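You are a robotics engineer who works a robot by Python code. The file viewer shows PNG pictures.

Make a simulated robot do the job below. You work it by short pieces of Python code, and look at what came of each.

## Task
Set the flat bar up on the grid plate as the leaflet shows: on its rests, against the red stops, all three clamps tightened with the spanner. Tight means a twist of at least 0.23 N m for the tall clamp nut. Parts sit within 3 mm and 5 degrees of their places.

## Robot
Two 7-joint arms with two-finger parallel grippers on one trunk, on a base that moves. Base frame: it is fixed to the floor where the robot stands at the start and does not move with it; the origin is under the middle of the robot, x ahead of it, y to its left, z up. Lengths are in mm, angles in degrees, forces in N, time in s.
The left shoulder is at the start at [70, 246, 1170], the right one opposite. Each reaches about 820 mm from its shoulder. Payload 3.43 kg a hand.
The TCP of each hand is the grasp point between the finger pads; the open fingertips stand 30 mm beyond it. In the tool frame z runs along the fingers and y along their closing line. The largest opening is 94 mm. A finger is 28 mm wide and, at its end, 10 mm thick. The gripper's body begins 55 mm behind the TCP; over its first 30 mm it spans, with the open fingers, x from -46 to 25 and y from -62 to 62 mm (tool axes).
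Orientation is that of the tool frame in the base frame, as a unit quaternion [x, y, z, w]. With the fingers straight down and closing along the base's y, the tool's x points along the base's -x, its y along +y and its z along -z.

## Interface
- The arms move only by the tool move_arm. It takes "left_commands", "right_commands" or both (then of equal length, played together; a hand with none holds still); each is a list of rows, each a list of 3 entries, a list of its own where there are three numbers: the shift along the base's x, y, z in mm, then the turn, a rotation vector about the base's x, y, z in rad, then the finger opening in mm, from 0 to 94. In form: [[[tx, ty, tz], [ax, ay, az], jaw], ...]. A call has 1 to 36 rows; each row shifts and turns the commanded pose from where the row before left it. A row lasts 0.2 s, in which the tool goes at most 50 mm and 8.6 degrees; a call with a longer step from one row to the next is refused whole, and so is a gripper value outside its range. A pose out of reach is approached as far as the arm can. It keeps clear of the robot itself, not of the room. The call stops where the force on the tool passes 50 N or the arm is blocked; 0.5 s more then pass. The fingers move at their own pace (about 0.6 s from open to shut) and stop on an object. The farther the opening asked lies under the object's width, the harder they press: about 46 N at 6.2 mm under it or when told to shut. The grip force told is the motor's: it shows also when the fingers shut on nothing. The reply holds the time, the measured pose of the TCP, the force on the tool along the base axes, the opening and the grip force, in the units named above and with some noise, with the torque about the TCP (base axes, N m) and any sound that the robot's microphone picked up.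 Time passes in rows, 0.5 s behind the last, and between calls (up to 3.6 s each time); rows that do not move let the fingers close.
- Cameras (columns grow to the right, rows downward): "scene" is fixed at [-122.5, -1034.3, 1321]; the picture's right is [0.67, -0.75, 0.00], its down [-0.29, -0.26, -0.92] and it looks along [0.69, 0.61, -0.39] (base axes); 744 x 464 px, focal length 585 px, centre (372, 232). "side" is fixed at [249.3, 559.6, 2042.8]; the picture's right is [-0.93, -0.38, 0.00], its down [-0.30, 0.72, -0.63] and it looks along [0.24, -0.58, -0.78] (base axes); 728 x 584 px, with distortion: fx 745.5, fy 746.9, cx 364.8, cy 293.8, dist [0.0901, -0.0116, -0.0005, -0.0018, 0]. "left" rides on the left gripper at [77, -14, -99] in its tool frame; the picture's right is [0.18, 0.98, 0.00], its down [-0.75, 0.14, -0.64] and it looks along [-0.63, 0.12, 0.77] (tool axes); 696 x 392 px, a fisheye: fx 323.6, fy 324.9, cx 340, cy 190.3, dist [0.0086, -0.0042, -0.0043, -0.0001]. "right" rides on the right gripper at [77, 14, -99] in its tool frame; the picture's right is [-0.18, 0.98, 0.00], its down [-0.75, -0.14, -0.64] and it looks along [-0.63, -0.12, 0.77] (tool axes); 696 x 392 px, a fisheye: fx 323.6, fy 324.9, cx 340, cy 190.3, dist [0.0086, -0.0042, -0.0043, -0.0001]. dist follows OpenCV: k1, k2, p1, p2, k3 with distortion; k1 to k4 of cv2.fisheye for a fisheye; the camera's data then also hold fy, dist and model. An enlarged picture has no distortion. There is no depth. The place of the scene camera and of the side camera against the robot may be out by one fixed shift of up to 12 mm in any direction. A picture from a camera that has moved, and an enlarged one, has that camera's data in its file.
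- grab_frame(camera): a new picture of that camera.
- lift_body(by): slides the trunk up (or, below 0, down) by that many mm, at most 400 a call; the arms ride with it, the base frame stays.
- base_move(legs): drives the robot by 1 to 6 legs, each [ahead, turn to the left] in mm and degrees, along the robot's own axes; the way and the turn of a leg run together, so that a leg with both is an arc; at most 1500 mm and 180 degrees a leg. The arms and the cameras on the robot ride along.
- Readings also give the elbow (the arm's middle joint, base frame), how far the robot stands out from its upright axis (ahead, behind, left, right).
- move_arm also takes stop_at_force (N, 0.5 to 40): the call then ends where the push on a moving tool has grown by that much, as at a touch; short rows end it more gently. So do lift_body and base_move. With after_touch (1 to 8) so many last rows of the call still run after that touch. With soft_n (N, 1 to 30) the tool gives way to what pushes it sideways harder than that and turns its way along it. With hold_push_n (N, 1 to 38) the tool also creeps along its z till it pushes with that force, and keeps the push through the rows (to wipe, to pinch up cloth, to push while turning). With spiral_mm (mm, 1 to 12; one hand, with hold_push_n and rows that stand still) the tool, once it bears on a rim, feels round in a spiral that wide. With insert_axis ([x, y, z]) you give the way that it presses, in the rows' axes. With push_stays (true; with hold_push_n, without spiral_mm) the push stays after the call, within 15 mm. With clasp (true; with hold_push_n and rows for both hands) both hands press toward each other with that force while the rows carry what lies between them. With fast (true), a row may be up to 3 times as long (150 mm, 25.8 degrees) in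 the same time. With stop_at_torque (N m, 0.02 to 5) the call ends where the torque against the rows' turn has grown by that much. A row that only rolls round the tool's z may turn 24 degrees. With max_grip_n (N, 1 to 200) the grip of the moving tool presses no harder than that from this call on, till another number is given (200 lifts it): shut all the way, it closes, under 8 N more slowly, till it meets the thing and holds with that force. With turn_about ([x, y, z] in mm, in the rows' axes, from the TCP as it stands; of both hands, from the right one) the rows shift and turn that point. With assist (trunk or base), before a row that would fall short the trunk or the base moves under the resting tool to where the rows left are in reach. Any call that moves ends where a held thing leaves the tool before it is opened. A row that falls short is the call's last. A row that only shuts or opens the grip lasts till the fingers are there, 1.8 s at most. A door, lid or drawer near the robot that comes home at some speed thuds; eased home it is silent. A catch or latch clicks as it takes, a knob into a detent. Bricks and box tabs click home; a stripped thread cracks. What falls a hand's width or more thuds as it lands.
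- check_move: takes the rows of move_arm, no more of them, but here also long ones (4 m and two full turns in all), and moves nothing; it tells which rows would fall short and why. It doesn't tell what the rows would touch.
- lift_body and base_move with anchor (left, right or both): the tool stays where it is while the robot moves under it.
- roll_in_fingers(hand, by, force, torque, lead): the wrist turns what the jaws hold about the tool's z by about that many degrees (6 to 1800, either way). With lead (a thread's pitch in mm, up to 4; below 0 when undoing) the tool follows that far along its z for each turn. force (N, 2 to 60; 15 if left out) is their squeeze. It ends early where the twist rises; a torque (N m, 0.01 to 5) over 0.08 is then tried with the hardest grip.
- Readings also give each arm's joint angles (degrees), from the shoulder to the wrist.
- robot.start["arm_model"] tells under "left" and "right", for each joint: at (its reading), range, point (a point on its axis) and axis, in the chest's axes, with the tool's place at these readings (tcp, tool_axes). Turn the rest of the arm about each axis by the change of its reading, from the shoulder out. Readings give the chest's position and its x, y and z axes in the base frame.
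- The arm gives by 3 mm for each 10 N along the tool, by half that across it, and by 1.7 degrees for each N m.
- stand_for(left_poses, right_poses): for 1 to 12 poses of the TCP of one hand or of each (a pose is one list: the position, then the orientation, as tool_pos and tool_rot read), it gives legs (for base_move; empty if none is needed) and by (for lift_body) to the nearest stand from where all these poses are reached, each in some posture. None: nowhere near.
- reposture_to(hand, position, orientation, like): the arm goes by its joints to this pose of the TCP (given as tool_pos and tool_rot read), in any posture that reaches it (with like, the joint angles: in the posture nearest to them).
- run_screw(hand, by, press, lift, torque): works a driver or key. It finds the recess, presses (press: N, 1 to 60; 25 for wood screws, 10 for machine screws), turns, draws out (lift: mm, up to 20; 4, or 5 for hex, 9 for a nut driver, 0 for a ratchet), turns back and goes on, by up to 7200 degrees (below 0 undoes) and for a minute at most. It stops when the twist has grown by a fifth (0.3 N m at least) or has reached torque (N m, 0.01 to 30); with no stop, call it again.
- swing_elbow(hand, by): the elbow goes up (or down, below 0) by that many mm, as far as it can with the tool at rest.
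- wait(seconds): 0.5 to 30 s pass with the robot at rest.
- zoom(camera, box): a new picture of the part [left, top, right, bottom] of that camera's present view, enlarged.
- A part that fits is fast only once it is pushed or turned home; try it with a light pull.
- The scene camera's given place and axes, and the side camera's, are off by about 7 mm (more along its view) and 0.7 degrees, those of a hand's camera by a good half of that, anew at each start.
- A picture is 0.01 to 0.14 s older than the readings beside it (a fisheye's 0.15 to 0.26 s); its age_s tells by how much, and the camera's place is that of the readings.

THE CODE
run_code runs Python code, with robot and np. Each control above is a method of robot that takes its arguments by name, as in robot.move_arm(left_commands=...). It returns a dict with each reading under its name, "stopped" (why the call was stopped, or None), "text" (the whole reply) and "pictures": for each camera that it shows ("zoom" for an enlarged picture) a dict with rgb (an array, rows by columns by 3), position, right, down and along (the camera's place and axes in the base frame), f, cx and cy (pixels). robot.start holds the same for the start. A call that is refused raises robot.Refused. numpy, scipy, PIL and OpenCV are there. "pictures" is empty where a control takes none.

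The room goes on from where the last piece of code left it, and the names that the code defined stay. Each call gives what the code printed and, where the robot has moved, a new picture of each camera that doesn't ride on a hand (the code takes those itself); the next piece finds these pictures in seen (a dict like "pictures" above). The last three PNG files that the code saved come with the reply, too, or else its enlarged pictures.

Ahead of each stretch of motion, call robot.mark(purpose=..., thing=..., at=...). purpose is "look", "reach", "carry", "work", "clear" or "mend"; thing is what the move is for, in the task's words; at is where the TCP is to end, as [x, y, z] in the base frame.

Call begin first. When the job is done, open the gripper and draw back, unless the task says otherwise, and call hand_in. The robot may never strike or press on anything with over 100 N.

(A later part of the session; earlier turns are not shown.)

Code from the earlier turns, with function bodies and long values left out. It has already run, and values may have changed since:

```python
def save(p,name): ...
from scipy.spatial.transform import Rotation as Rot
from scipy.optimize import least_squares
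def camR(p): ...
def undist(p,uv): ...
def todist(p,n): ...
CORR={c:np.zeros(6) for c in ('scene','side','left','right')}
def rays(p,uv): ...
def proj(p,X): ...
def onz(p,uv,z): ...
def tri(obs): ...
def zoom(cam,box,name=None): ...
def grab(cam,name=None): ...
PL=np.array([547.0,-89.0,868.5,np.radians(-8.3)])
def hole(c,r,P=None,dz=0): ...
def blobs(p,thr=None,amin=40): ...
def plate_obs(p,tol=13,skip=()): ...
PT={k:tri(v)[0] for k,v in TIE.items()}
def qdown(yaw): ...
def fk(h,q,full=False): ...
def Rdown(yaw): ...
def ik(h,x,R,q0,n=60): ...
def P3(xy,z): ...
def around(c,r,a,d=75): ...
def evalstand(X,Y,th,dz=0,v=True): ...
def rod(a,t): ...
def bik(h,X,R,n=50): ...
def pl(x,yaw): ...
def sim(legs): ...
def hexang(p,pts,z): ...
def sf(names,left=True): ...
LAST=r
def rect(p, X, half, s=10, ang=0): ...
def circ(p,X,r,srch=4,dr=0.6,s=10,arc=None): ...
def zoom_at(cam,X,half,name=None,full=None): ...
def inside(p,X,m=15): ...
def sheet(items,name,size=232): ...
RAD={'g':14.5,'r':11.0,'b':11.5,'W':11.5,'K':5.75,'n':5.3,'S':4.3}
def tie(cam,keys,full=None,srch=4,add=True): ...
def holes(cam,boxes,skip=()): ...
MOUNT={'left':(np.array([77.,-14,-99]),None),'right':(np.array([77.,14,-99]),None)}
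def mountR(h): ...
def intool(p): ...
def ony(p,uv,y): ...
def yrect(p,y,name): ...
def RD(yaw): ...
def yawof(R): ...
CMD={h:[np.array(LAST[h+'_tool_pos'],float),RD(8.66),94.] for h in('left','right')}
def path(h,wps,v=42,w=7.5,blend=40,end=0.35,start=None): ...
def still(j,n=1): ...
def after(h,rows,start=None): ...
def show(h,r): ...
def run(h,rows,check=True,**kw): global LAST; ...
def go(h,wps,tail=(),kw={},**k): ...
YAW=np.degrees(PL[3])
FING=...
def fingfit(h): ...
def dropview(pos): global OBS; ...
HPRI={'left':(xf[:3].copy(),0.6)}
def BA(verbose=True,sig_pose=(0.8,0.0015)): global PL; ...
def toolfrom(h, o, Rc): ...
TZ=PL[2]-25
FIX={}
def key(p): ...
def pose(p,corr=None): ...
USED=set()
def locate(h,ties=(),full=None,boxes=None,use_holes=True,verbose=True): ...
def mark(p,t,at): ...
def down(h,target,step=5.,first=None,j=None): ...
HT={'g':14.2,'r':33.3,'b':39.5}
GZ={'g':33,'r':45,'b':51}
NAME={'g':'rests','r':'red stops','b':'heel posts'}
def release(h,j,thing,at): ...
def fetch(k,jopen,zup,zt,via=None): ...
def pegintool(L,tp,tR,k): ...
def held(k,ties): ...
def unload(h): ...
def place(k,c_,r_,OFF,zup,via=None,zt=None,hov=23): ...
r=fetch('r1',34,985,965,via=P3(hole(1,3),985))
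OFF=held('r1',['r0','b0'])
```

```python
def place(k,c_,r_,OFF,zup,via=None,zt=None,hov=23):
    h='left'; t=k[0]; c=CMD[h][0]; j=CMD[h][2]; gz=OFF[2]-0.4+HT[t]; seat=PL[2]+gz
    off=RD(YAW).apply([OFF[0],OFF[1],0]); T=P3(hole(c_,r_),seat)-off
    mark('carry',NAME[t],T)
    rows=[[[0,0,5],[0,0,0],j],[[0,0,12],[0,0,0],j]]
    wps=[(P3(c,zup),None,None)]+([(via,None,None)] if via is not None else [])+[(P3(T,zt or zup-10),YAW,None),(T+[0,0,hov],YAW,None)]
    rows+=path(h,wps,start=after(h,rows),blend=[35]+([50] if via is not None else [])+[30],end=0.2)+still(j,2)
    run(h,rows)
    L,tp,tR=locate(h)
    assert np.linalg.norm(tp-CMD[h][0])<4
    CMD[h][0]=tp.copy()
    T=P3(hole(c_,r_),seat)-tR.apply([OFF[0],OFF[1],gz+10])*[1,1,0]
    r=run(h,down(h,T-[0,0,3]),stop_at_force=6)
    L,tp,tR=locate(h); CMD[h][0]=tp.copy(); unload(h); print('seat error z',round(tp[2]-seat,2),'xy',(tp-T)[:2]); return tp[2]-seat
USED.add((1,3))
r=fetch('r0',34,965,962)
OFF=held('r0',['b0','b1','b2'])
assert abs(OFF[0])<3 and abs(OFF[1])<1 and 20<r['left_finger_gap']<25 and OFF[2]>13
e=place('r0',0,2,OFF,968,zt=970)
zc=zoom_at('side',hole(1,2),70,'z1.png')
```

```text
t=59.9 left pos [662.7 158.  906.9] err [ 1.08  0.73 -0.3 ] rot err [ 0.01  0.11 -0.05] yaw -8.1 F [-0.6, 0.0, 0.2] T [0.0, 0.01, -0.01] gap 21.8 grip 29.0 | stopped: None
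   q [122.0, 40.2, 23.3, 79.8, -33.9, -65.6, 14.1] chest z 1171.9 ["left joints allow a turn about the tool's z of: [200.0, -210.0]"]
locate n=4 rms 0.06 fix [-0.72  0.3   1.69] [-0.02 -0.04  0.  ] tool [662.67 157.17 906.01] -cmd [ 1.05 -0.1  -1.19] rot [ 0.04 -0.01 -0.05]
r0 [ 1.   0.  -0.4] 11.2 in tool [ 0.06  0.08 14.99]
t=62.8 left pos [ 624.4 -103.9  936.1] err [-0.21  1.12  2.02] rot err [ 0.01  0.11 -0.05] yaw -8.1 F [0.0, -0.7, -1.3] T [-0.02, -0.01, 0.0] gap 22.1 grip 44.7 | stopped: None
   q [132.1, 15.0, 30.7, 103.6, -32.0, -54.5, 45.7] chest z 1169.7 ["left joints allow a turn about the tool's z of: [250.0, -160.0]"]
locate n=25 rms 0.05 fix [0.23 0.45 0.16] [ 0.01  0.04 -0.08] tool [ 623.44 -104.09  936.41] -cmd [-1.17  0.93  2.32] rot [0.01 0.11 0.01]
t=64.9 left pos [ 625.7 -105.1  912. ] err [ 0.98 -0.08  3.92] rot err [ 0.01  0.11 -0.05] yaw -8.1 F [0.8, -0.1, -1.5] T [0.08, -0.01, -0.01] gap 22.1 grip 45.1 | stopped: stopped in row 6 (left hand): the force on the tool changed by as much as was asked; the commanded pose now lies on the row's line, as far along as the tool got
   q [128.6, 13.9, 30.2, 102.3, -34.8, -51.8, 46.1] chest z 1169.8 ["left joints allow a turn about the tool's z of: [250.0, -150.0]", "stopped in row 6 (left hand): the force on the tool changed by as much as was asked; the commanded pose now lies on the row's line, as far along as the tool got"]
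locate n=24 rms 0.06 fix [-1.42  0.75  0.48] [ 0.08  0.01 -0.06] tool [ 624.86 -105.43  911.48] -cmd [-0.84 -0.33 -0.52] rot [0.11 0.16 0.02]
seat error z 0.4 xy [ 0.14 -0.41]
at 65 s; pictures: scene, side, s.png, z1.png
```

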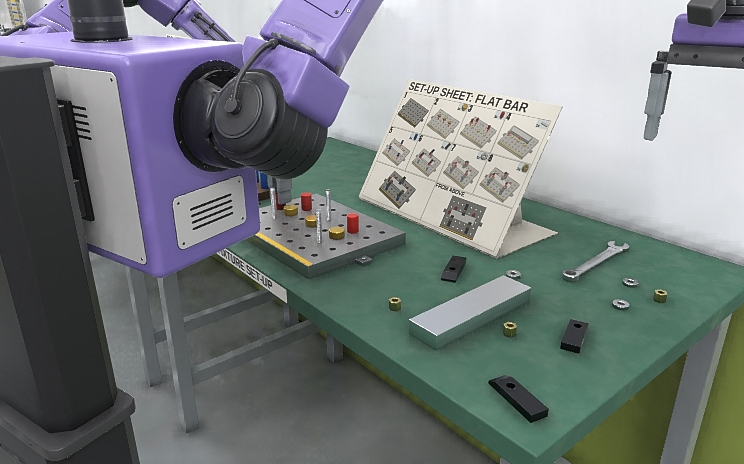

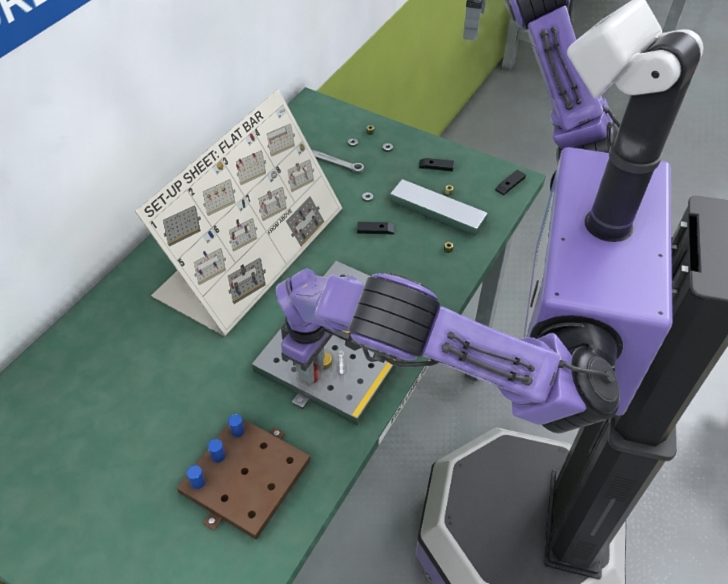

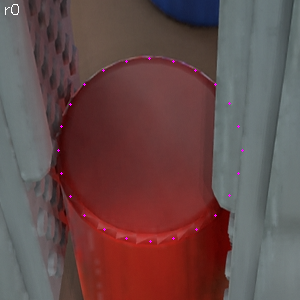

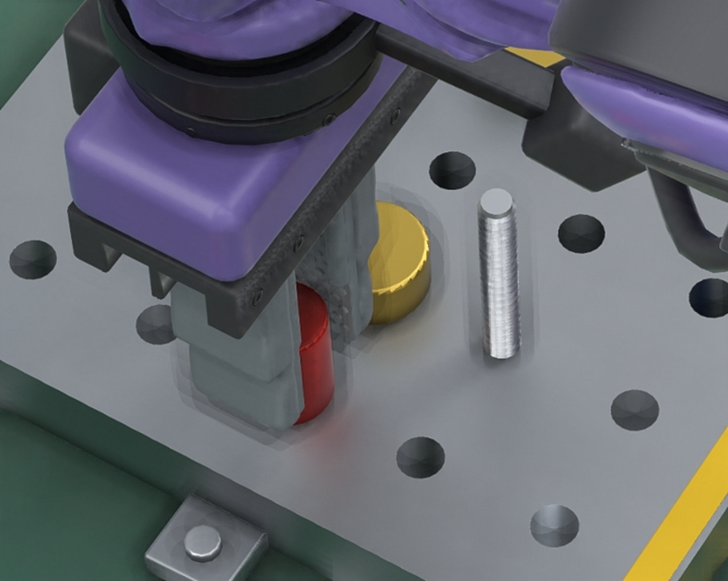

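```python
USED.add((0,2))
G1=zoom('right',[170,120,270,260],'z1.png');G2=zoom('right',[420,85,520,225],'z2.png')
B=np.array([PT[k] for k in('Bnl','Bnr','Bfr','Bfl')]); BC=B.mean(0); d=(B[2]+B[3]-B[0]-B[1])/2; BYAW=np.degrees(np.arctan2(d[1],d[0])); BL=np.linalg.norm(d[:2]); BW=np.linalg.norm((B[0]+B[3]-B[1]-B[2])[:2])/2
print(BC,BYAW,BL,BW,TZ)
for k in('nutA','nutB','nutC','W1','W2','W3','K1','K2','K3','ring','S11','S51','S33'): print(k,PT[k])
print(LAST['right_tool_pos'],LAST['right_tool_rot'],LAST['right_finger_gap'])
```

```text
[ 557.48 -634.34  862.44] -8.253996543776637 215.03206137415532 55.69718702802906 838.1975133422626
nutA [ 497.15 -530.04  853.13]
nutB [ 551.96 -701.33  853.3 ]
nutC [ 801.64 -832.61  852.93]
W1 [ 720.01 -613.51  843.69]
W2 [ 739.8  -792.83  843.91]
W3 [ 825.83 -777.4   843.78]
K1 [ 653.18 -530.6   849.81]
K2 [ 621.19 -772.95  850.  ]
K3 [ 433.3  -769.86  849.99]
ring [ 776.65 -692.32  849.66]
S11 [ 579.38 -138.89  928.11]
S51 [ 556.99 -297.33  928.01]
S33 [ 647.28 -229.61  928.01]
[588.6, -885.9, 1179.4] [-0.075, 0.997, 0.001, 0.0] 94.2
at 65 s; pictures: z1.png, z2.png
```

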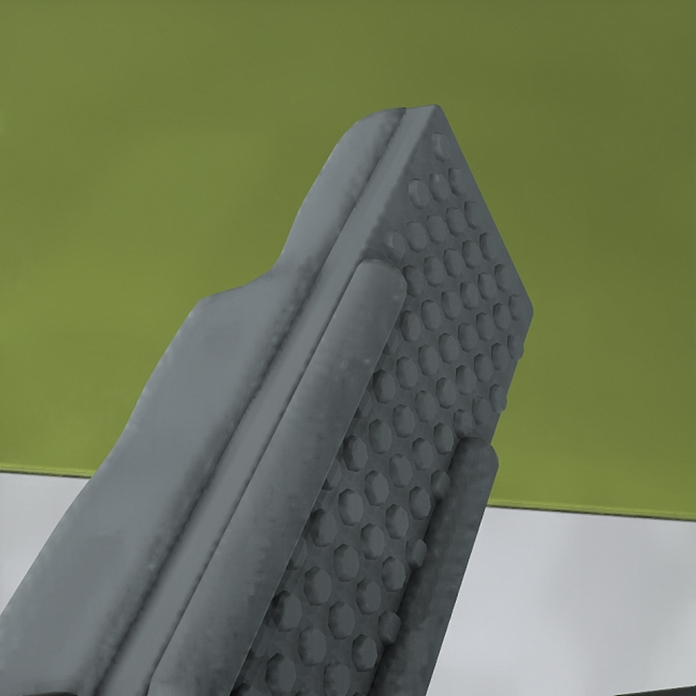

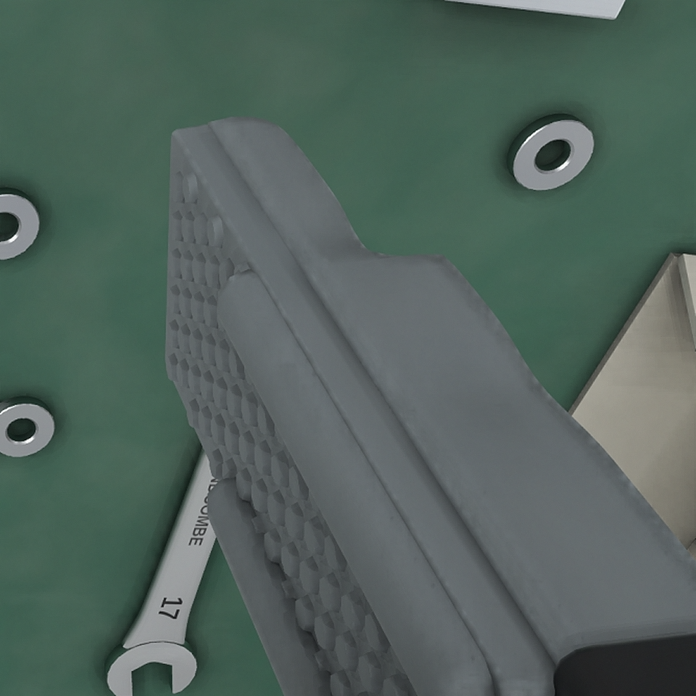

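```python
FING['right']=[(G1,(439,105),94.2,-1,1),(G1,(534,311),94.2,-1,-1),(G2,(172,131),94.2,1,1)]
def fingfit2(h):
    def f(x):
        out=[]
        for p,uv,gap,s,n in FING[h]:
            q=intool(p); o,R=pose(q,np.r_[x[:3],CORR[h][3:]]); c=(np.array([n*13.6,s*(gap/2+0.57),30])-o)@R
            out+=list(todist(p,c[:2]/c[2])[0]-uv)
        return out
    s=least_squares(f,[0,0,0]); print(s.x,'res',s.fun.round(1),'cam in tool',MOUNT[h][0]+mountR(h)@s.x[:3],'BA had',CORR[h][:3]); return s.x
fingfit2('right')
def run2(lrows,rrows,**kw):
    global LAST
    n=max(len(lrows),len(rrows)); lrows=lrows+still(lrows[-1][2],n-len(lrows)); rrows=rrows+still(rrows[-1][2],n-len(rrows))
    c=robot.check_move(left_commands=lrows,right_commands=rrows)['text']
    if 'every row is in reach' not in c: raise RuntimeError(c)
    r=robot.move_arm(left_commands=lrows,right_commands=rrows,**kw); LAST=r
    for h,rows in(('left',lrows),('right',rrows)): CMD[h]=after(h,rows); show(h,r)
    return r
CMD['right'][0]=np.array([589.0,-886.0,1178.9])
ex=np.array([np.cos(np.radians(BYAW)),np.sin(np.radians(BYAW)),0]); BG=P3(BC-26*ex,TZ+34)
c=CMD['left'][0]; lr=still(32,2); lr+=path('left',[(P3(c,975),None,32),(P3(PT['b2'],975),YAW,36)],start=after('left',lr),blend=30)
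rr=path('right',[(P3(BG,1010),BYAW,72),(P3(BG,925),BYAW,72)],blend=70,end=0.2)+still(72,1)
mark('reach','flat bar',BG)
r=run2(lr,rr)
R_,tp,tR=locate('right',['nutB','W1']); save(R_,'r.png')
G3=zoom('right',[200,110,300,250],'z1.png');G4=zoom('right',[390,85,490,225],'z2.png')
```

```text
[ 0.31 -1.64 -0.26] res [-0.1  0.1  0.4  0.4 -0.2 -0.4] cam in tool [ 78.35  14.57 -98.15] BA had [-0.59 -2.8  -0.01]
t=68.2 left pos [702.6  41.7 976. ] err [2.02 0.72 1.  ] rot err [ 0.1  -0.24  0.06] yaw -8.0 F [0.4, -0.2, 0.5] T [0.01, -0.02, 0.0] gap 34.8 grip 0.0 | stopped: None
   q [126.8, 27.0, 28.9, 81.1, -25.5, -71.9, 27.2] chest z 1170.2 ["left joints allow a turn about the tool's z of: [220.0, -190.0]", "right joints allow a turn about the tool's z of: [90.0, -210.0]"]
t=68.2 right pos [ 531.2 -632.2  924.7] err [-0.55 -1.59 -0.3 ] rot err [-0.23  0.02 -0.01] yaw -8.3 F [0.3, -0.5, 0.2] T [0.01, -0.01, 0.03] gap 72.2 grip 0.0 | stopped: None
   q [149.2, -6.4, -30.1, 137.6, 57.6, -30.2, -46.2] chest z 1170.2 ["left joints allow a turn about the tool's z of: [220.0, -190.0]", "right joints allow a turn about the tool's z of: [90.0, -210.0]"]
locate n=5 rms 0.5 fix [ 0.22 -2.79 -1.53] [-0.05  0.18  0.8 ] tool [ 529.49 -630.38  923.19] -cmd [-2.26  0.23 -1.81] rot [ 0.32 -0.18 -0.3 ]
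at 68 s; pictures: scene, side, r.png, z1.png, z2.png
```

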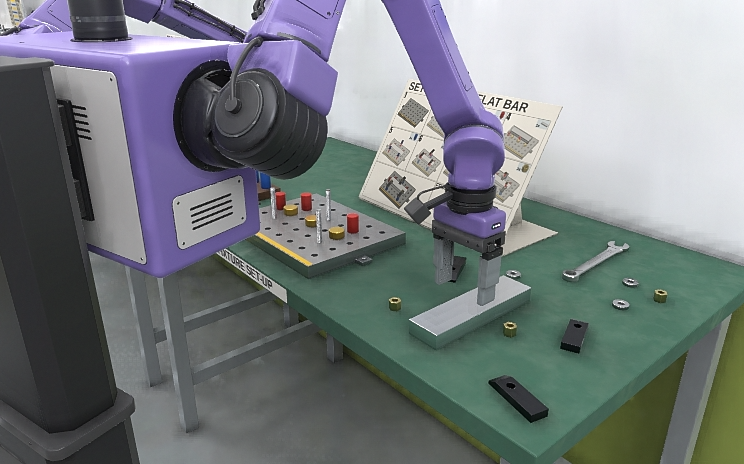

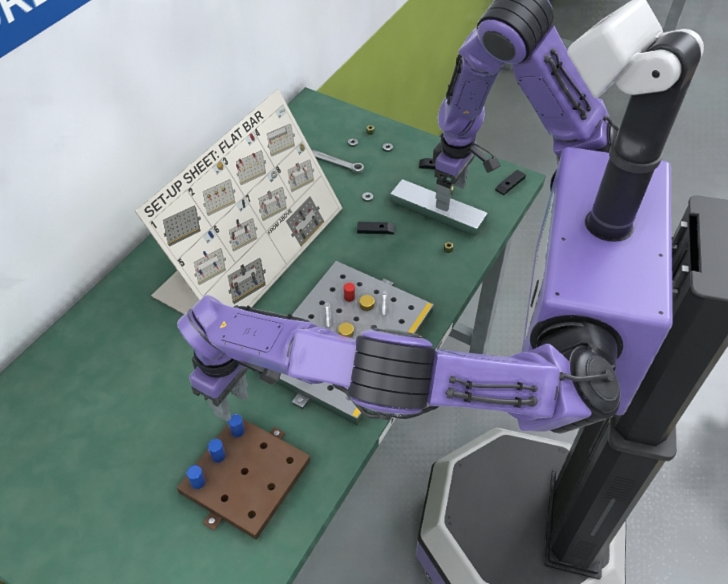

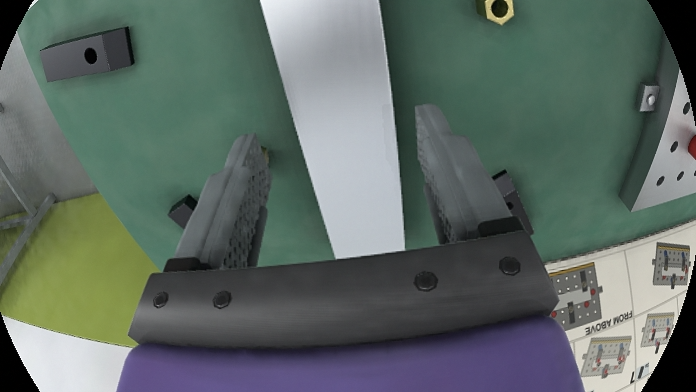

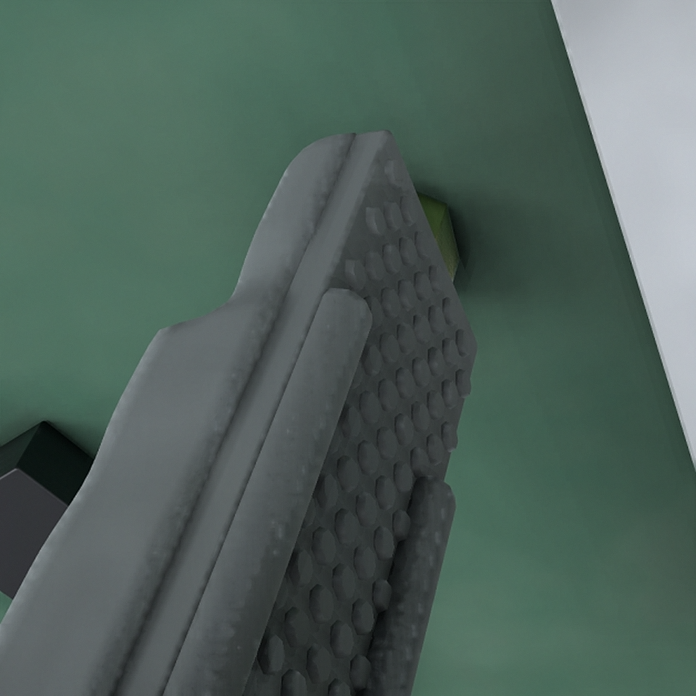

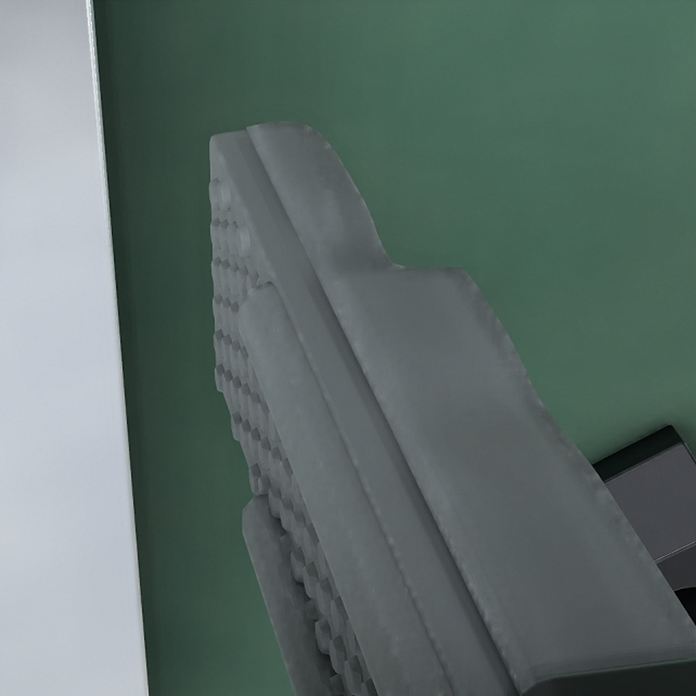

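```python
FING['right']+=[(G3,(389,130),72.2,-1,1),(G3,(477,350),72.2,-1,-1),(G4,(211,137),72.2,1,1)]
FIX.pop(key(R_),None)
xr=fingfit2('right'); HPRI['right']=(xr.copy(),0.5)
it=tie('right',['K3','nutA'],R_); holes('right',[[640,60,696,210]],skip=USED)
Lh=grab('left'); FIX.pop(key(Lh),None); holes('left',[[40,0,230,130]],skip=USED)
sheet(it,'s.png'); Q=BA(); xr=fingfit2('right')
def visible(h,X,r=7):
    p=np.array(LAST[h+'_tool_pos']);R=Rot.from_quat(LAST[h+'_tool_rot']);g=LAST[h+'_finger_gap']/2; o=MOUNT[h][0]
    for d in([0,0,0],[r,0,0],[-r,0,0],[0,r,0],[0,-r,0]):
        x=R.inv().apply(np.array(X)+d-p); S=o+np.linspace(0,1,300)[:,None]*(x-o); ax,ay,az=S[:,0],np.abs(S[:,1]),S[:,2]
        if ((np.abs(ax)<15)&(ay>g-2)&(ay<g+np.where(az>5,11,17))&(az>-58)&(az<31)).any() or ((ax>-46)&(ax<26)&(ay<66)&(az<-54)&(az>-140)).any(): return False
    return True
GONE=set()
def loc(h,**k):
    full=grab(h); ks=[]
    for n in PT:
        if n[0] in 'WKnSb' and n not in GONE and not n.startswith('ring'):
            o,R=pose(full); c=(PT[n]-o)@R
            if c[2]>0.4*np.linalg.norm(c) and np.linalg.norm(c)<420 and inside(full,PT[n],8) and visible(h,PT[n],RAD[n[0]]+1) and n[0]!='S': ks.append(n)
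    print('ties',ks); return locate(h,ks,full=full,**k)
R_,tp,tR=loc('right')
B=np.array([PT[k] for k in('Bnl','Bnr','Bfr','Bfl')]); BC=B.mean(0); d=(B[2]+B[3]-B[0]-B[1])/2; BYAW=np.degrees(np.arctan2(d[1],d[0])); TZ=PL[2]-25; print(BC,BYAW,TZ)
```

```text
[ 0.29 -1.76  0.02] res [-0.9  0.8 -0.1  1.4  1.  -0.   0.5  0.9  0.8 -2.3 -1.2 -0.7] cam in tool [ 78.27  14.53 -97.85] BA had [-0.59 -2.8  -0.01]
right K3 [2.2  1.65] 5.7 12.2
right nutA [ 0.45 -1.75] 5.25 17.8
right 3 [-3.45 -6.1   0.  ] [0.67 0.14 0.  ]
left 6 [-1.78  0.86  0.  ] [0.12 0.19 0.  ]
scene [ 1.25 10.29  1.9 ] [ 0.11 -0.08 -0.06] sd [1.53 1.01 0.91] rms 0.37
side [ 1.03 -0.98  8.21] [ 0.29  0.02 -0.1 ] sd [2.73 2.31 1.42] rms 0.26
left [-1.11 -1.92 -0.3 ] [ 0.15 -0.05 -0.42] sd [0.52 0.57 0.55] rms 0.31
right [ 0.14 -1.9  -0.15] [-0.09  0.31 -0.01] sd [0.45 0.48 0.47] rms 0.38
plate [545.49 -93.14 862.97] -8.02 sd [0.69 0.58 0.63]
('left', 498.0, 91.1, 1276.5) [0.73 0.64 0.4 ] [-0.01  0.02  0.07]
('right', 256.6, -623.6, 1278.1) [-0.66 -0.48  0.59] [-0.01 -0.02 -0.07]
('left', 642.3, -138.9, 1277.2) [ 0.52 -0.8   0.61] [0.02 0.02 0.03]
('right', 510.3, -883.6, 1278.0) [ 0.22 -0.09  0.4 ] [-0.01  0.02 -0.02]
('left', 514.2, 52.9, 1042.9) [-0.46  0.18 -1.48] [ 0.05 -0.07 -0.11]
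('right', 458.0, -606.8, 1022.7) [ 0.02  0.21 -1.9 ] [0.   0.03 0.09]
('left', 620.6, 38.4, 1074.9) [-0.56  0.72  0.73] [-0.04  0.02 -0.03]
[ 0.21 -1.76  0.01] res [-0.9  0.7 -0.3  1.2  1.1  0.3  0.6  0.7  0.7 -2.4 -1.1 -0.5] cam in tool [ 78.28  14.46 -97.86] BA had [ 0.14 -1.9  -0.15]
ties ['K3']
locate n=5 rms 0.03 fix [-0.05  0.43 -2.06] [0.02 0.07 0.14] tool [ 531.22 -631.5   925.56] -cmd [-0.53 -0.89  0.56] rot [-0.14  0.04  0.14]
[ 558.4  -633.84  862.19] -8.186825872939554 837.9658202167737
at 68 s; pictures: s.png
```

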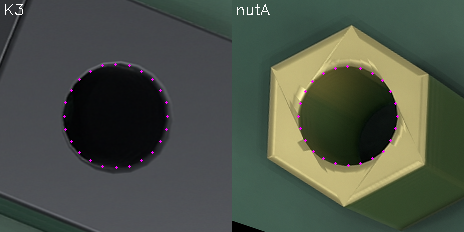

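```python
CMD['right'][0]=tp.copy(); YAW=np.degrees(PL[3])
ex=np.array([np.cos(np.radians(BYAW)),np.sin(np.radians(BYAW)),0]); BG=P3(BC-26*ex,TZ+34)
r=go('right',[(BG,BYAW,68)],tail=still(45)+still(45),v=25,end=0.25)
R_,tp,tR=loc('right'); save(R_,'r.png')
zc=zoom('scene',[390,230,550,360],'z1.png')
```

```text
t=70.1 right pos [ 533.6 -628.9  870.8] err [ 0.93  1.24 -1.17] rot err [-0.11  0.01 -0.07] yaw -8.3 F [1.7, 0.4, 0.0] T [-0.23, -0.11, 0.21] gap 55.5 grip 46.6 | stopped: None
   q [141.6, 4.5, -25.3, 134.2, 58.7, -17.1, -55.1] chest z 1169.7 ["right joints allow a turn about the tool's z of: [240.0, -240.0]"]
ties ['nutA', 'K3']
locate n=2 rms 0.01 fix [ 0.05 -1.    0.33] [ 0.01  0.05 -0.05] tool [ 533.11 -629.64  869.43] -cmd [ 0.44  0.5  -2.53] rot [-0.15  0.03  0.1 ]
at 70 s; pictures: scene, side, r.png, z1.png
```

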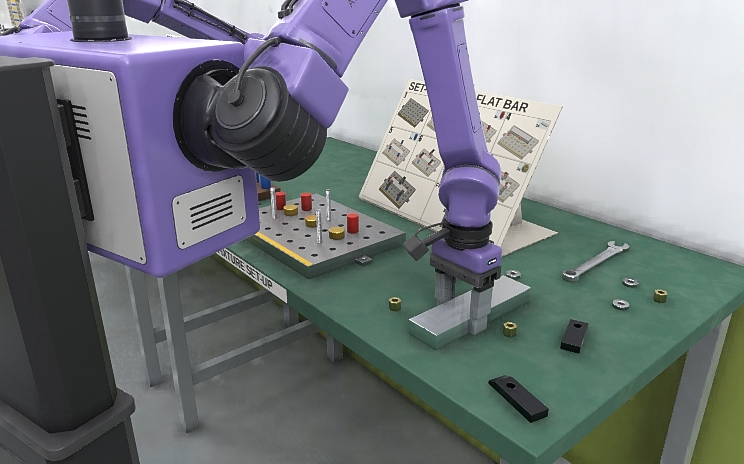

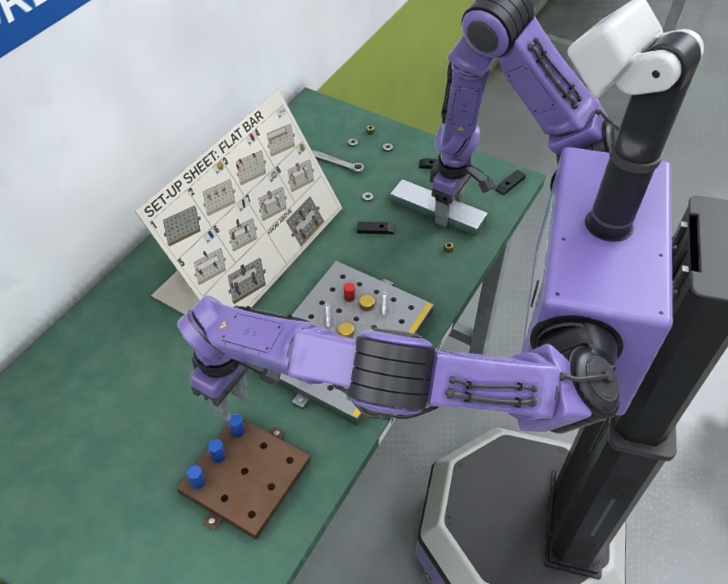

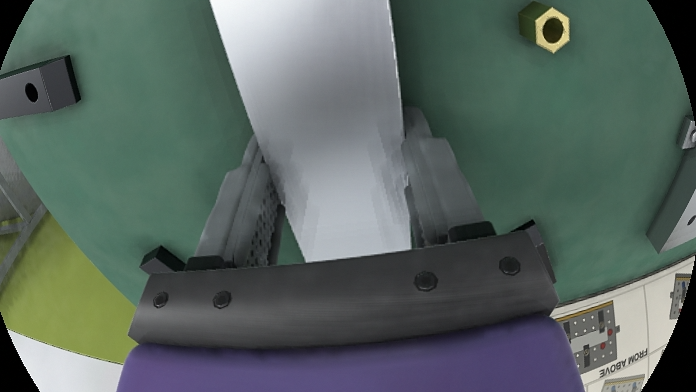

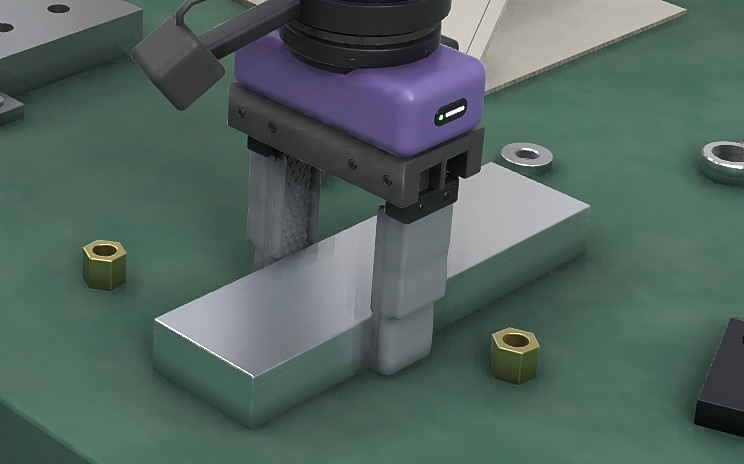

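```python
CMD['right'][0]=np.array([533.2,-629.5,870.0]); BAROFF=32.0
def PF(x,y,z):
    a=PL[3]; return np.array([PL[0]+x*np.cos(a)-y*np.sin(a),PL[1]+x*np.sin(a)+y*np.cos(a),PL[2]+z])
def toPF(X):
    a=PL[3]; d=np.atleast_2d(X)-PL[:3]; return np.squeeze(np.c_[d[:,0]*np.cos(a)+d[:,1]*np.sin(a),-d[:,0]*np.sin(a)+d[:,1]*np.cos(a),d[:,2]])
print('grip along bar',(CMD['right'][0]-BC)@ex)
gy=-11.5-BL/2+(CMD['right'][0]-BC)@ex
T=PF(77.2,gy-3.5,14.2+BAROFF); mark('carry','flat bar',T)
c=CMD['right'][0]; rows=[[[0,0,4],[0,0,0],45.],[[0,0,12],[0,0,0],45.]]
rows+=path('right',[(P3(c,950)+[8,10,0],BYAW+4,None),(P3(T,992)+[-8,-60,0],YAW+82,None),(P3(T,975),YAW+90,None)],start=after('right',rows),blend=[45,45],v=36,w=6.5,end=0.2)+still(45,2)
print(len(rows)); r=run('right',rows)
R_,tp,tR=locate('right'); save(R_,'r.png')
zc=zoom('scene',[230,130,420,280],'z1.png')
zl=zoom('left',[0,0,200,200],'z2.png')
```

```text
grip along bar -25.561327018808853
22
t=74.7 right pos [ 602.3 -249.9  975.5] err [1.03 0.64 0.5 ] rot err [-0.4   0.11 -0.25] yaw 81.7 F [0.1, 0.2, -7.5] T [-0.19, 0.04, 0.01] gap 55.5 grip 46.4 | stopped: None
   q [146.0, -12.3, 30.9, 101.8, 2.0, -51.2, -19.0] chest z 1170.7 ["right joints allow a turn about the tool's z of: [10.0, -240.0]"]
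locate n=7 rms 0.03 fix [-0.46 -0.6  -1.13] [ 0.16 -0.18  0.22] tool [ 601.54 -251.79  975.24] -cmd [ 0.27 -1.25  0.24] rot [-0.54  0.1  -0.43]
at 75 s; pictures: scene, side, r.png, z1.png, z2.png
```

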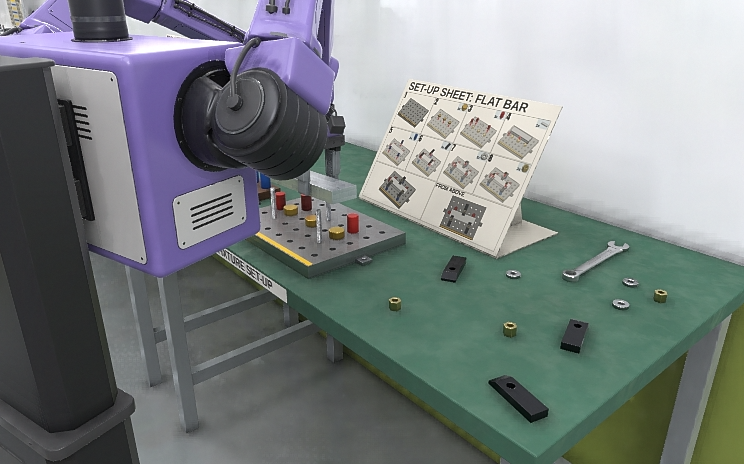

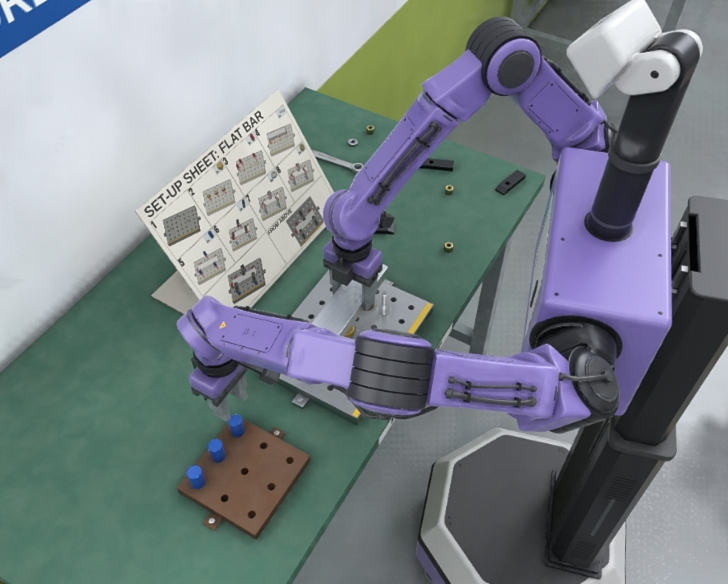

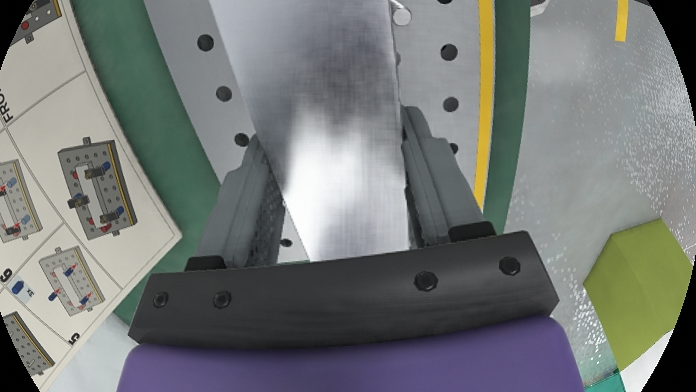

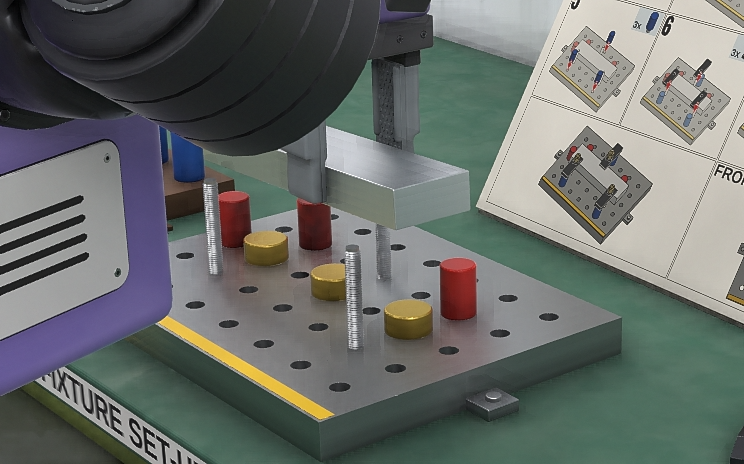

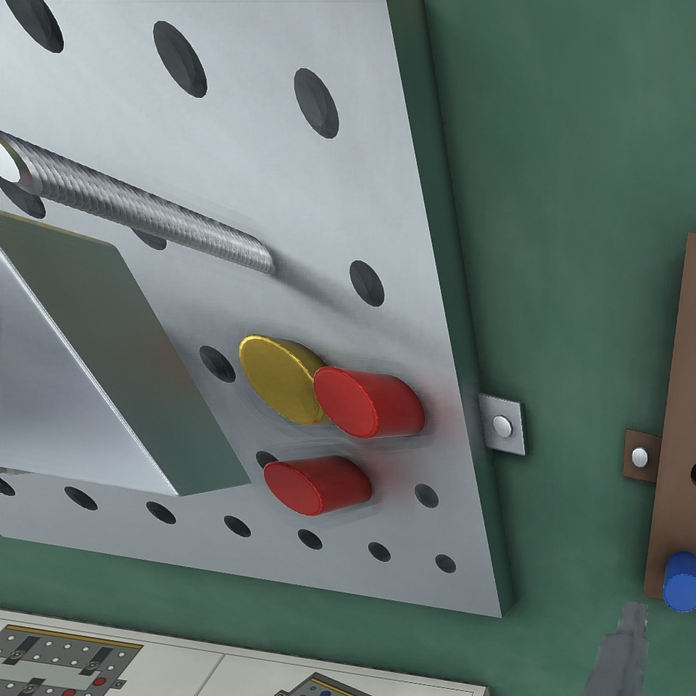

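```python
Lh,_,_=locate('left')
pts=[(zl,(115,245),(-1,1,-1)),(zl,(250,484),(1,1,-1)),(zl,(177,495),(1,1,1)),(zc,(394,189),(-1,-1,1)),(zc,(470,171),(1,-1,1)),(zc,(396,229),(-1,-1,-1)),(zc,(470,210),(1,-1,-1))]
def barfit(pts,x0,H=24.6):
    def W(x,s): return PF(*(x[:3]+Rot.from_rotvec(x[3:]).apply(np.array(s)*[BW/2,BL/2,H/2])))
    s=least_squares(lambda x:np.concatenate([proj(p,W(x,s))[0]-uv for p,uv,s in pts]),x0,x_scale=[1,1,1,.01,.01,.01])
    print('centre',s.x[:3],'rot',np.degrees(s.x[3:]),'res',s.fun.round(1)); return s.x
xb=barfit(pts,[77,-122,92,0,0,0]); print('tool',toPF(tp),toPF(CMD['right'][0]))
```

```text
locate n=10 rms 0.03 fix [-0.55  0.51  1.72] [ 0.17 -0.03 -0.02] tool [701.28  40.81 974.45] -cmd [ 0.7  -0.17 -0.55] rot [ 0.04 -0.03 -0.01]
centre [  78.09 -124.28   88.31] rot [-3.3   0.42 -0.64] res [-0.2  0.2  1.  -1.8 -0.5  1.2 -0.7  0.1 -0.2 -0.9 -0.4  1.   1.4 -0.1]
tool [  77.64 -149.28  112.28] [  77.2  -148.08  112.03]
at 75 s; pictures: 273_zoom.png
```

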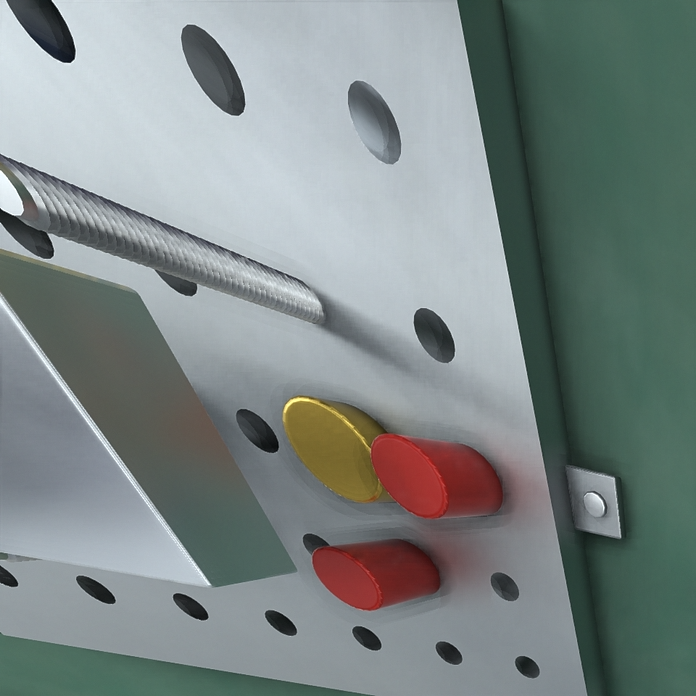

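```python
CMD['right'][0]=PF(77.6,-149.0,112.3)
tgt=PF(76.9,-148.3,48.6); c=CMD['right'][0]; d=tgt-c; n=12
rows=[[[0,0,float(d[2]/n)],[0,0,0],45.] for i in range(n)]
rows[0][0][0]=float(d[0]);rows[0][0][1]=float(d[1]);rows[0][1]=[0,0,float(np.radians(0.55))]
r=run('right',rows,stop_at_force=13)
R_,tp,tR=locate('right'); Lh,_,_=locate('left')
print(toPF(tp))
zc=zoom('scene',[255,170,385,260],'z1.png')
zl=zoom('left',[30,20,200,170],'z2.png')
```

```text
t=77.7 right pos [ 603.2 -249.   914.9] err [2.26 1.72 3.33] rot err [ 1.46 -0.1  -0.23] yaw 82.3 F [0.1, -1.8, -0.3] T [0.65, -0.13, 0.0] gap 55.5 grip 46.0 | stopped: None
   q [136.9, -12.7, 29.5, 101.5, -7.4, -41.1, -18.4] chest z 1171.2 ["right joints allow a turn about the tool's z of: [10.0, -200.0]"]
locate n=4 rms 0.03 fix [-0.75 -0.6   1.13] [ 0.11 -0.02 -0.02] tool [ 602.19 -250.41  915.19] -cmd [1.25 0.31 3.62] rot [ 1.5  -0.13 -0.14]
locate n=9 rms 0.01 fix [-0.61 -0.49 -0.12] [ 0.09 -0.04  0.02] tool [700.62  40.25 975.19] -cmd [ 0.04 -0.73  0.19] rot [ 0.04 -0.08 -0.02]
[  78.09 -147.82   52.22]
at 78 s; pictures: scene, side, z1.png, z2.png
```

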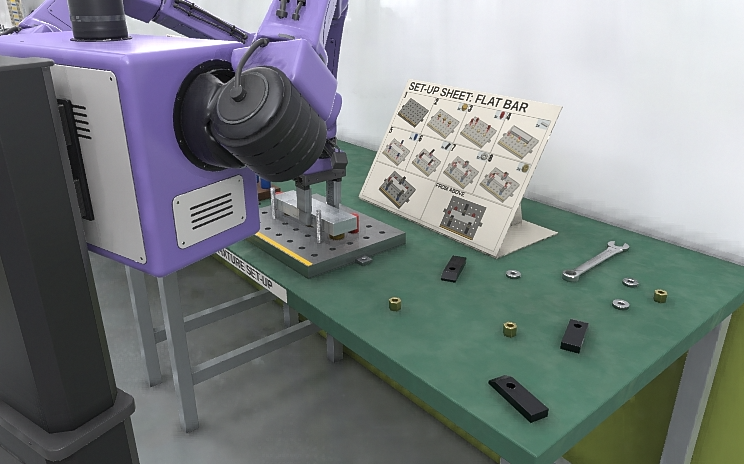

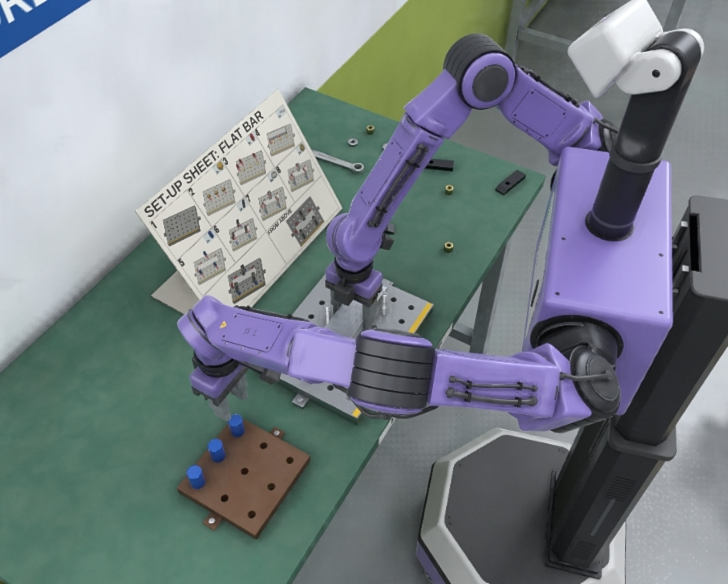

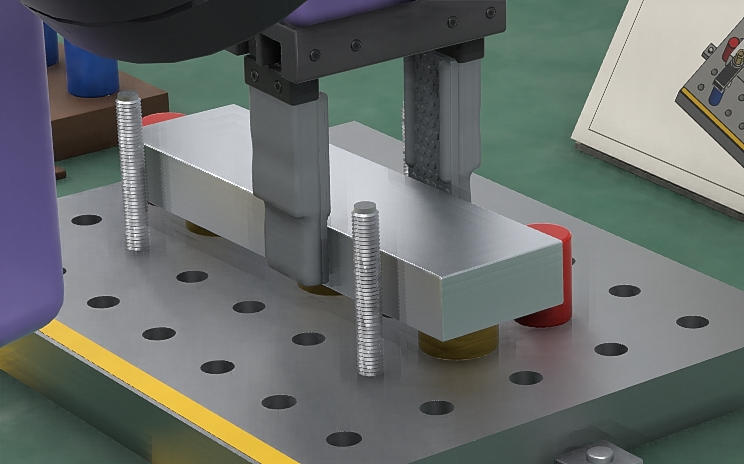

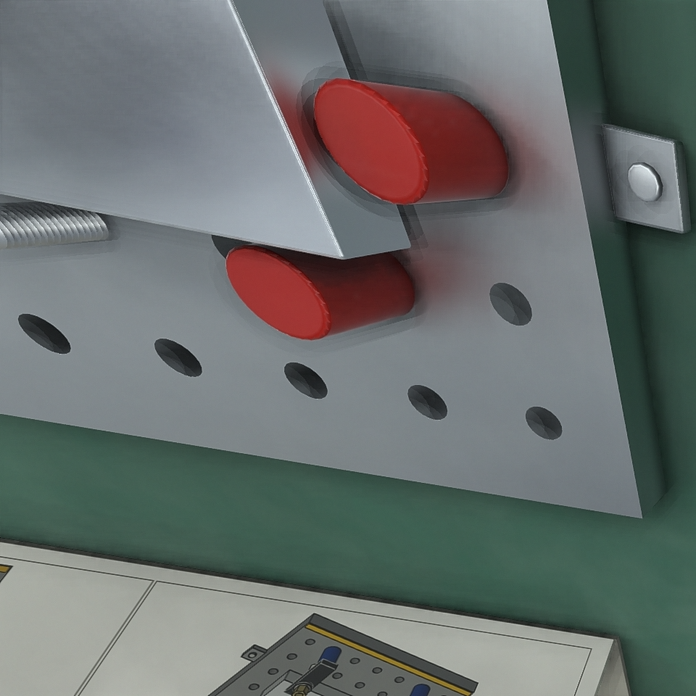

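```python
pts=[(zl,(410,248),(1,1,-1)),(zl,(343,259),(1,1,1)),(zc,(443,277),(-1,-1,1)),(zc,(562,241),(1,-1,1)),(zc,(444,342),(-1,-1,-1)),(zc,(563,304),(1,-1,-1)),(zc,(235,104),(1,1,1))]
xb=barfit(pts,[77,-122,28,0,0,0])
```

```text
centre [  78.52 -121.75   28.91] rot [-0.97  0.52  0.42] res [ 1.4 -1.1 -0.9  0.5 -1.7  0.4  1.5 -0.  -0.7 -0.2  1.4 -0.3  0.3 -0.3]
at 78 s; pictures: none, as the robot has not moved
```

```python
EX=np.array([np.cos(PL[3]),np.sin(PL[3]),0]);EY=np.array([-np.sin(PL[3]),np.cos(PL[3]),0]);EZ=np.array([0,0,1.])
def row(t=(0,0,0),a=(0,0,0),j=45.): return [[float(v) for v in t],[float(v) for v in a],float(j)]
mark('work','flat bar',PF(80.5,-145,48.3))
rows=[row(EX*0.8+EY*0.8-EZ*0.2,EX*np.radians(1.25)-EZ*np.radians(0.15)) for _ in range(2)]+[row(EX*0.8) for _ in range(4)]
r=run('right',rows,stop_at_force=7)
R_,tp,tR=locate('right'); Lh,_,_=locate('left'); print(toPF(tp))
zc=zoom('scene',[255,170,385,260],'z1.png')
zl=zoom('left',[30,20,200,170],'z2.png')
```

```text
t=79.3 right pos [ 605.7 -248.9  913.5] err [-0.22  0.9   2.33] rot err [0.03 0.1  0.15] yaw 82.4 F [-3.1, -1.4, -2.1] T [0.21, 0.01, 0.08] gap 55.5 grip 46.2 | stopped: None
   q [136.2, -12.0, 29.3, 101.4, -7.8, -39.9, -19.3] chest z 1171.1 ["right joints allow a turn about the tool's z of: [20.0, -200.0]"]
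locate n=4 rms 0.01 fix [ 0.17 -0.28  2.44] [ 0.   -0.    0.08] tool [ 604.79 -249.14  912.53] -cmd [-1.13  0.66  1.37] rot [0.09 0.14 0.18]
locate n=9 rms 0.02 fix [-0.66 -0.36  0.03] [ 0.11 -0.03  0.04] tool [700.41  40.59 975.25] -cmd [-0.17 -0.39  0.25] rot [ 0.04 -0.08 -0.02]
[  80.49 -146.2    49.57]
at 79 s; pictures: scene, side, z1.png, z2.png
```

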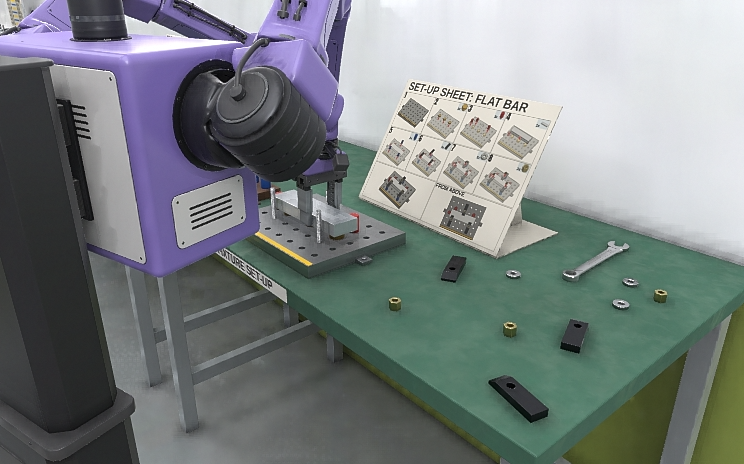

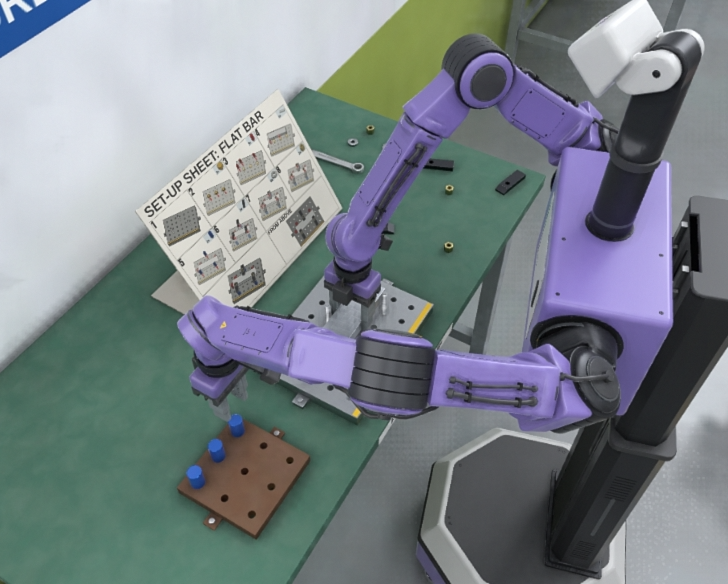

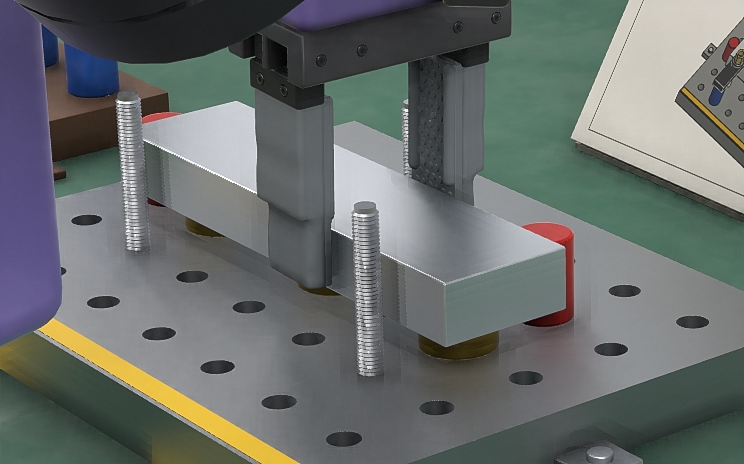

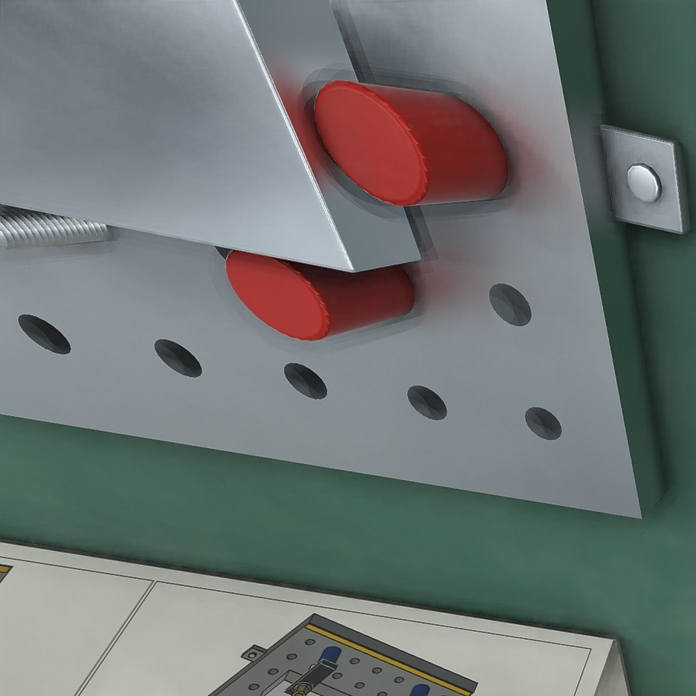

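```python
pts=[(zl,(420,259),(1,1,-1)),(zl,(353,271),(1,1,1)),(zc,(445,284),(-1,-1,1)),(zc,(566,246),(1,-1,1)),(zc,(446,348),(-1,-1,-1)),(zc,(566,309),(1,-1,-1)),(zc,(238,101),(1,1,1))]
xb=barfit(pts,[77,-122,28,0,0,0])
it=[]
for c_,r_,p in((0,2,zl),(1,3,zl),(5,3,zc)):
    W,rr,s=circ(p,hole(c_,r_,dz=33.1),11.4,2,dr=0.2); print((c_,r_),toPF(W),rr); it.append((p,W,rr,''))
sheet(it,'s.png')
```

```text
centre [  80.86 -120.07   27.16] rot [-0.07  0.15  0.47] res [ 1.1 -0.4 -1.   0.6 -0.6  0.   0.   0.5  0.1 -0.3  0.6 -0.4 -0.3  0.5]
(0, 2) [80.05 -0.35 33.1 ] 11.3
(1, 3) [119.93 -40.57  33.1 ] 11.3
(5, 3) [ 121.22 -198.62   33.1 ] 11.200000000000001
at 79 s; pictures: s.png
```

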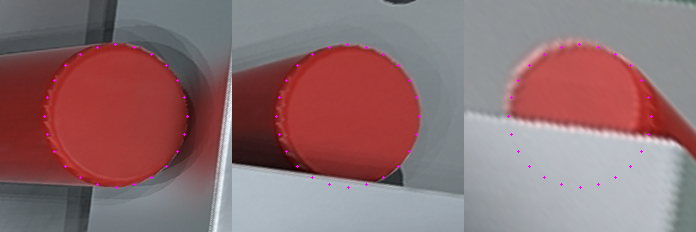

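```python
rows=[row(EY*0.6+EX*0.12-EZ*0.08,-EZ*np.radians(0.16)) for _ in range(4)]
r=run('right',rows,stop_at_force=8)
R_,tp,tR=locate('right'); Lh,_,_=locate('left'); print(toPF(tp))
zc=zoom('scene',[255,170,385,260],'z1.png')
zl=zoom('left',[30,20,200,170],'z2.png')
```

```text
t=80.7 right pos [ 606.5 -249.1  913. ] err [-0.23 -1.61  2.15] rot err [0.03 0.11 0.39] yaw 82.0 F [-3.7, -1.6, -3.3] T [0.06, 0.04, 0.17] gap 55.5 grip 45.8 | stopped: None
   q [136.1, -12.3, 29.3, 101.0, -7.6, -40.1, -19.0] chest z 1171.0 ["right joints allow a turn about the tool's z of: [20.0, -200.0]"]
locate n=4 rms 0.01 fix [-0.38 -0.96  0.3 ] [ 0.   -0.01 -0.03] tool [ 605.73 -248.63  912.46] -cmd [-1.   -1.14  1.62] rot [0.01 0.07 0.52]
locate n=9 rms 0.02 fix [-0.37 -0.61 -0.02] [ 0.1  -0.04  0.03] tool [700.2   40.29 975.45] -cmd [-0.38 -0.69  0.45] rot [ 0.05 -0.09 -0.03]
[  81.35 -145.57   49.5 ]
at 81 s; pictures: scene, side, z1.png, z2.png
```

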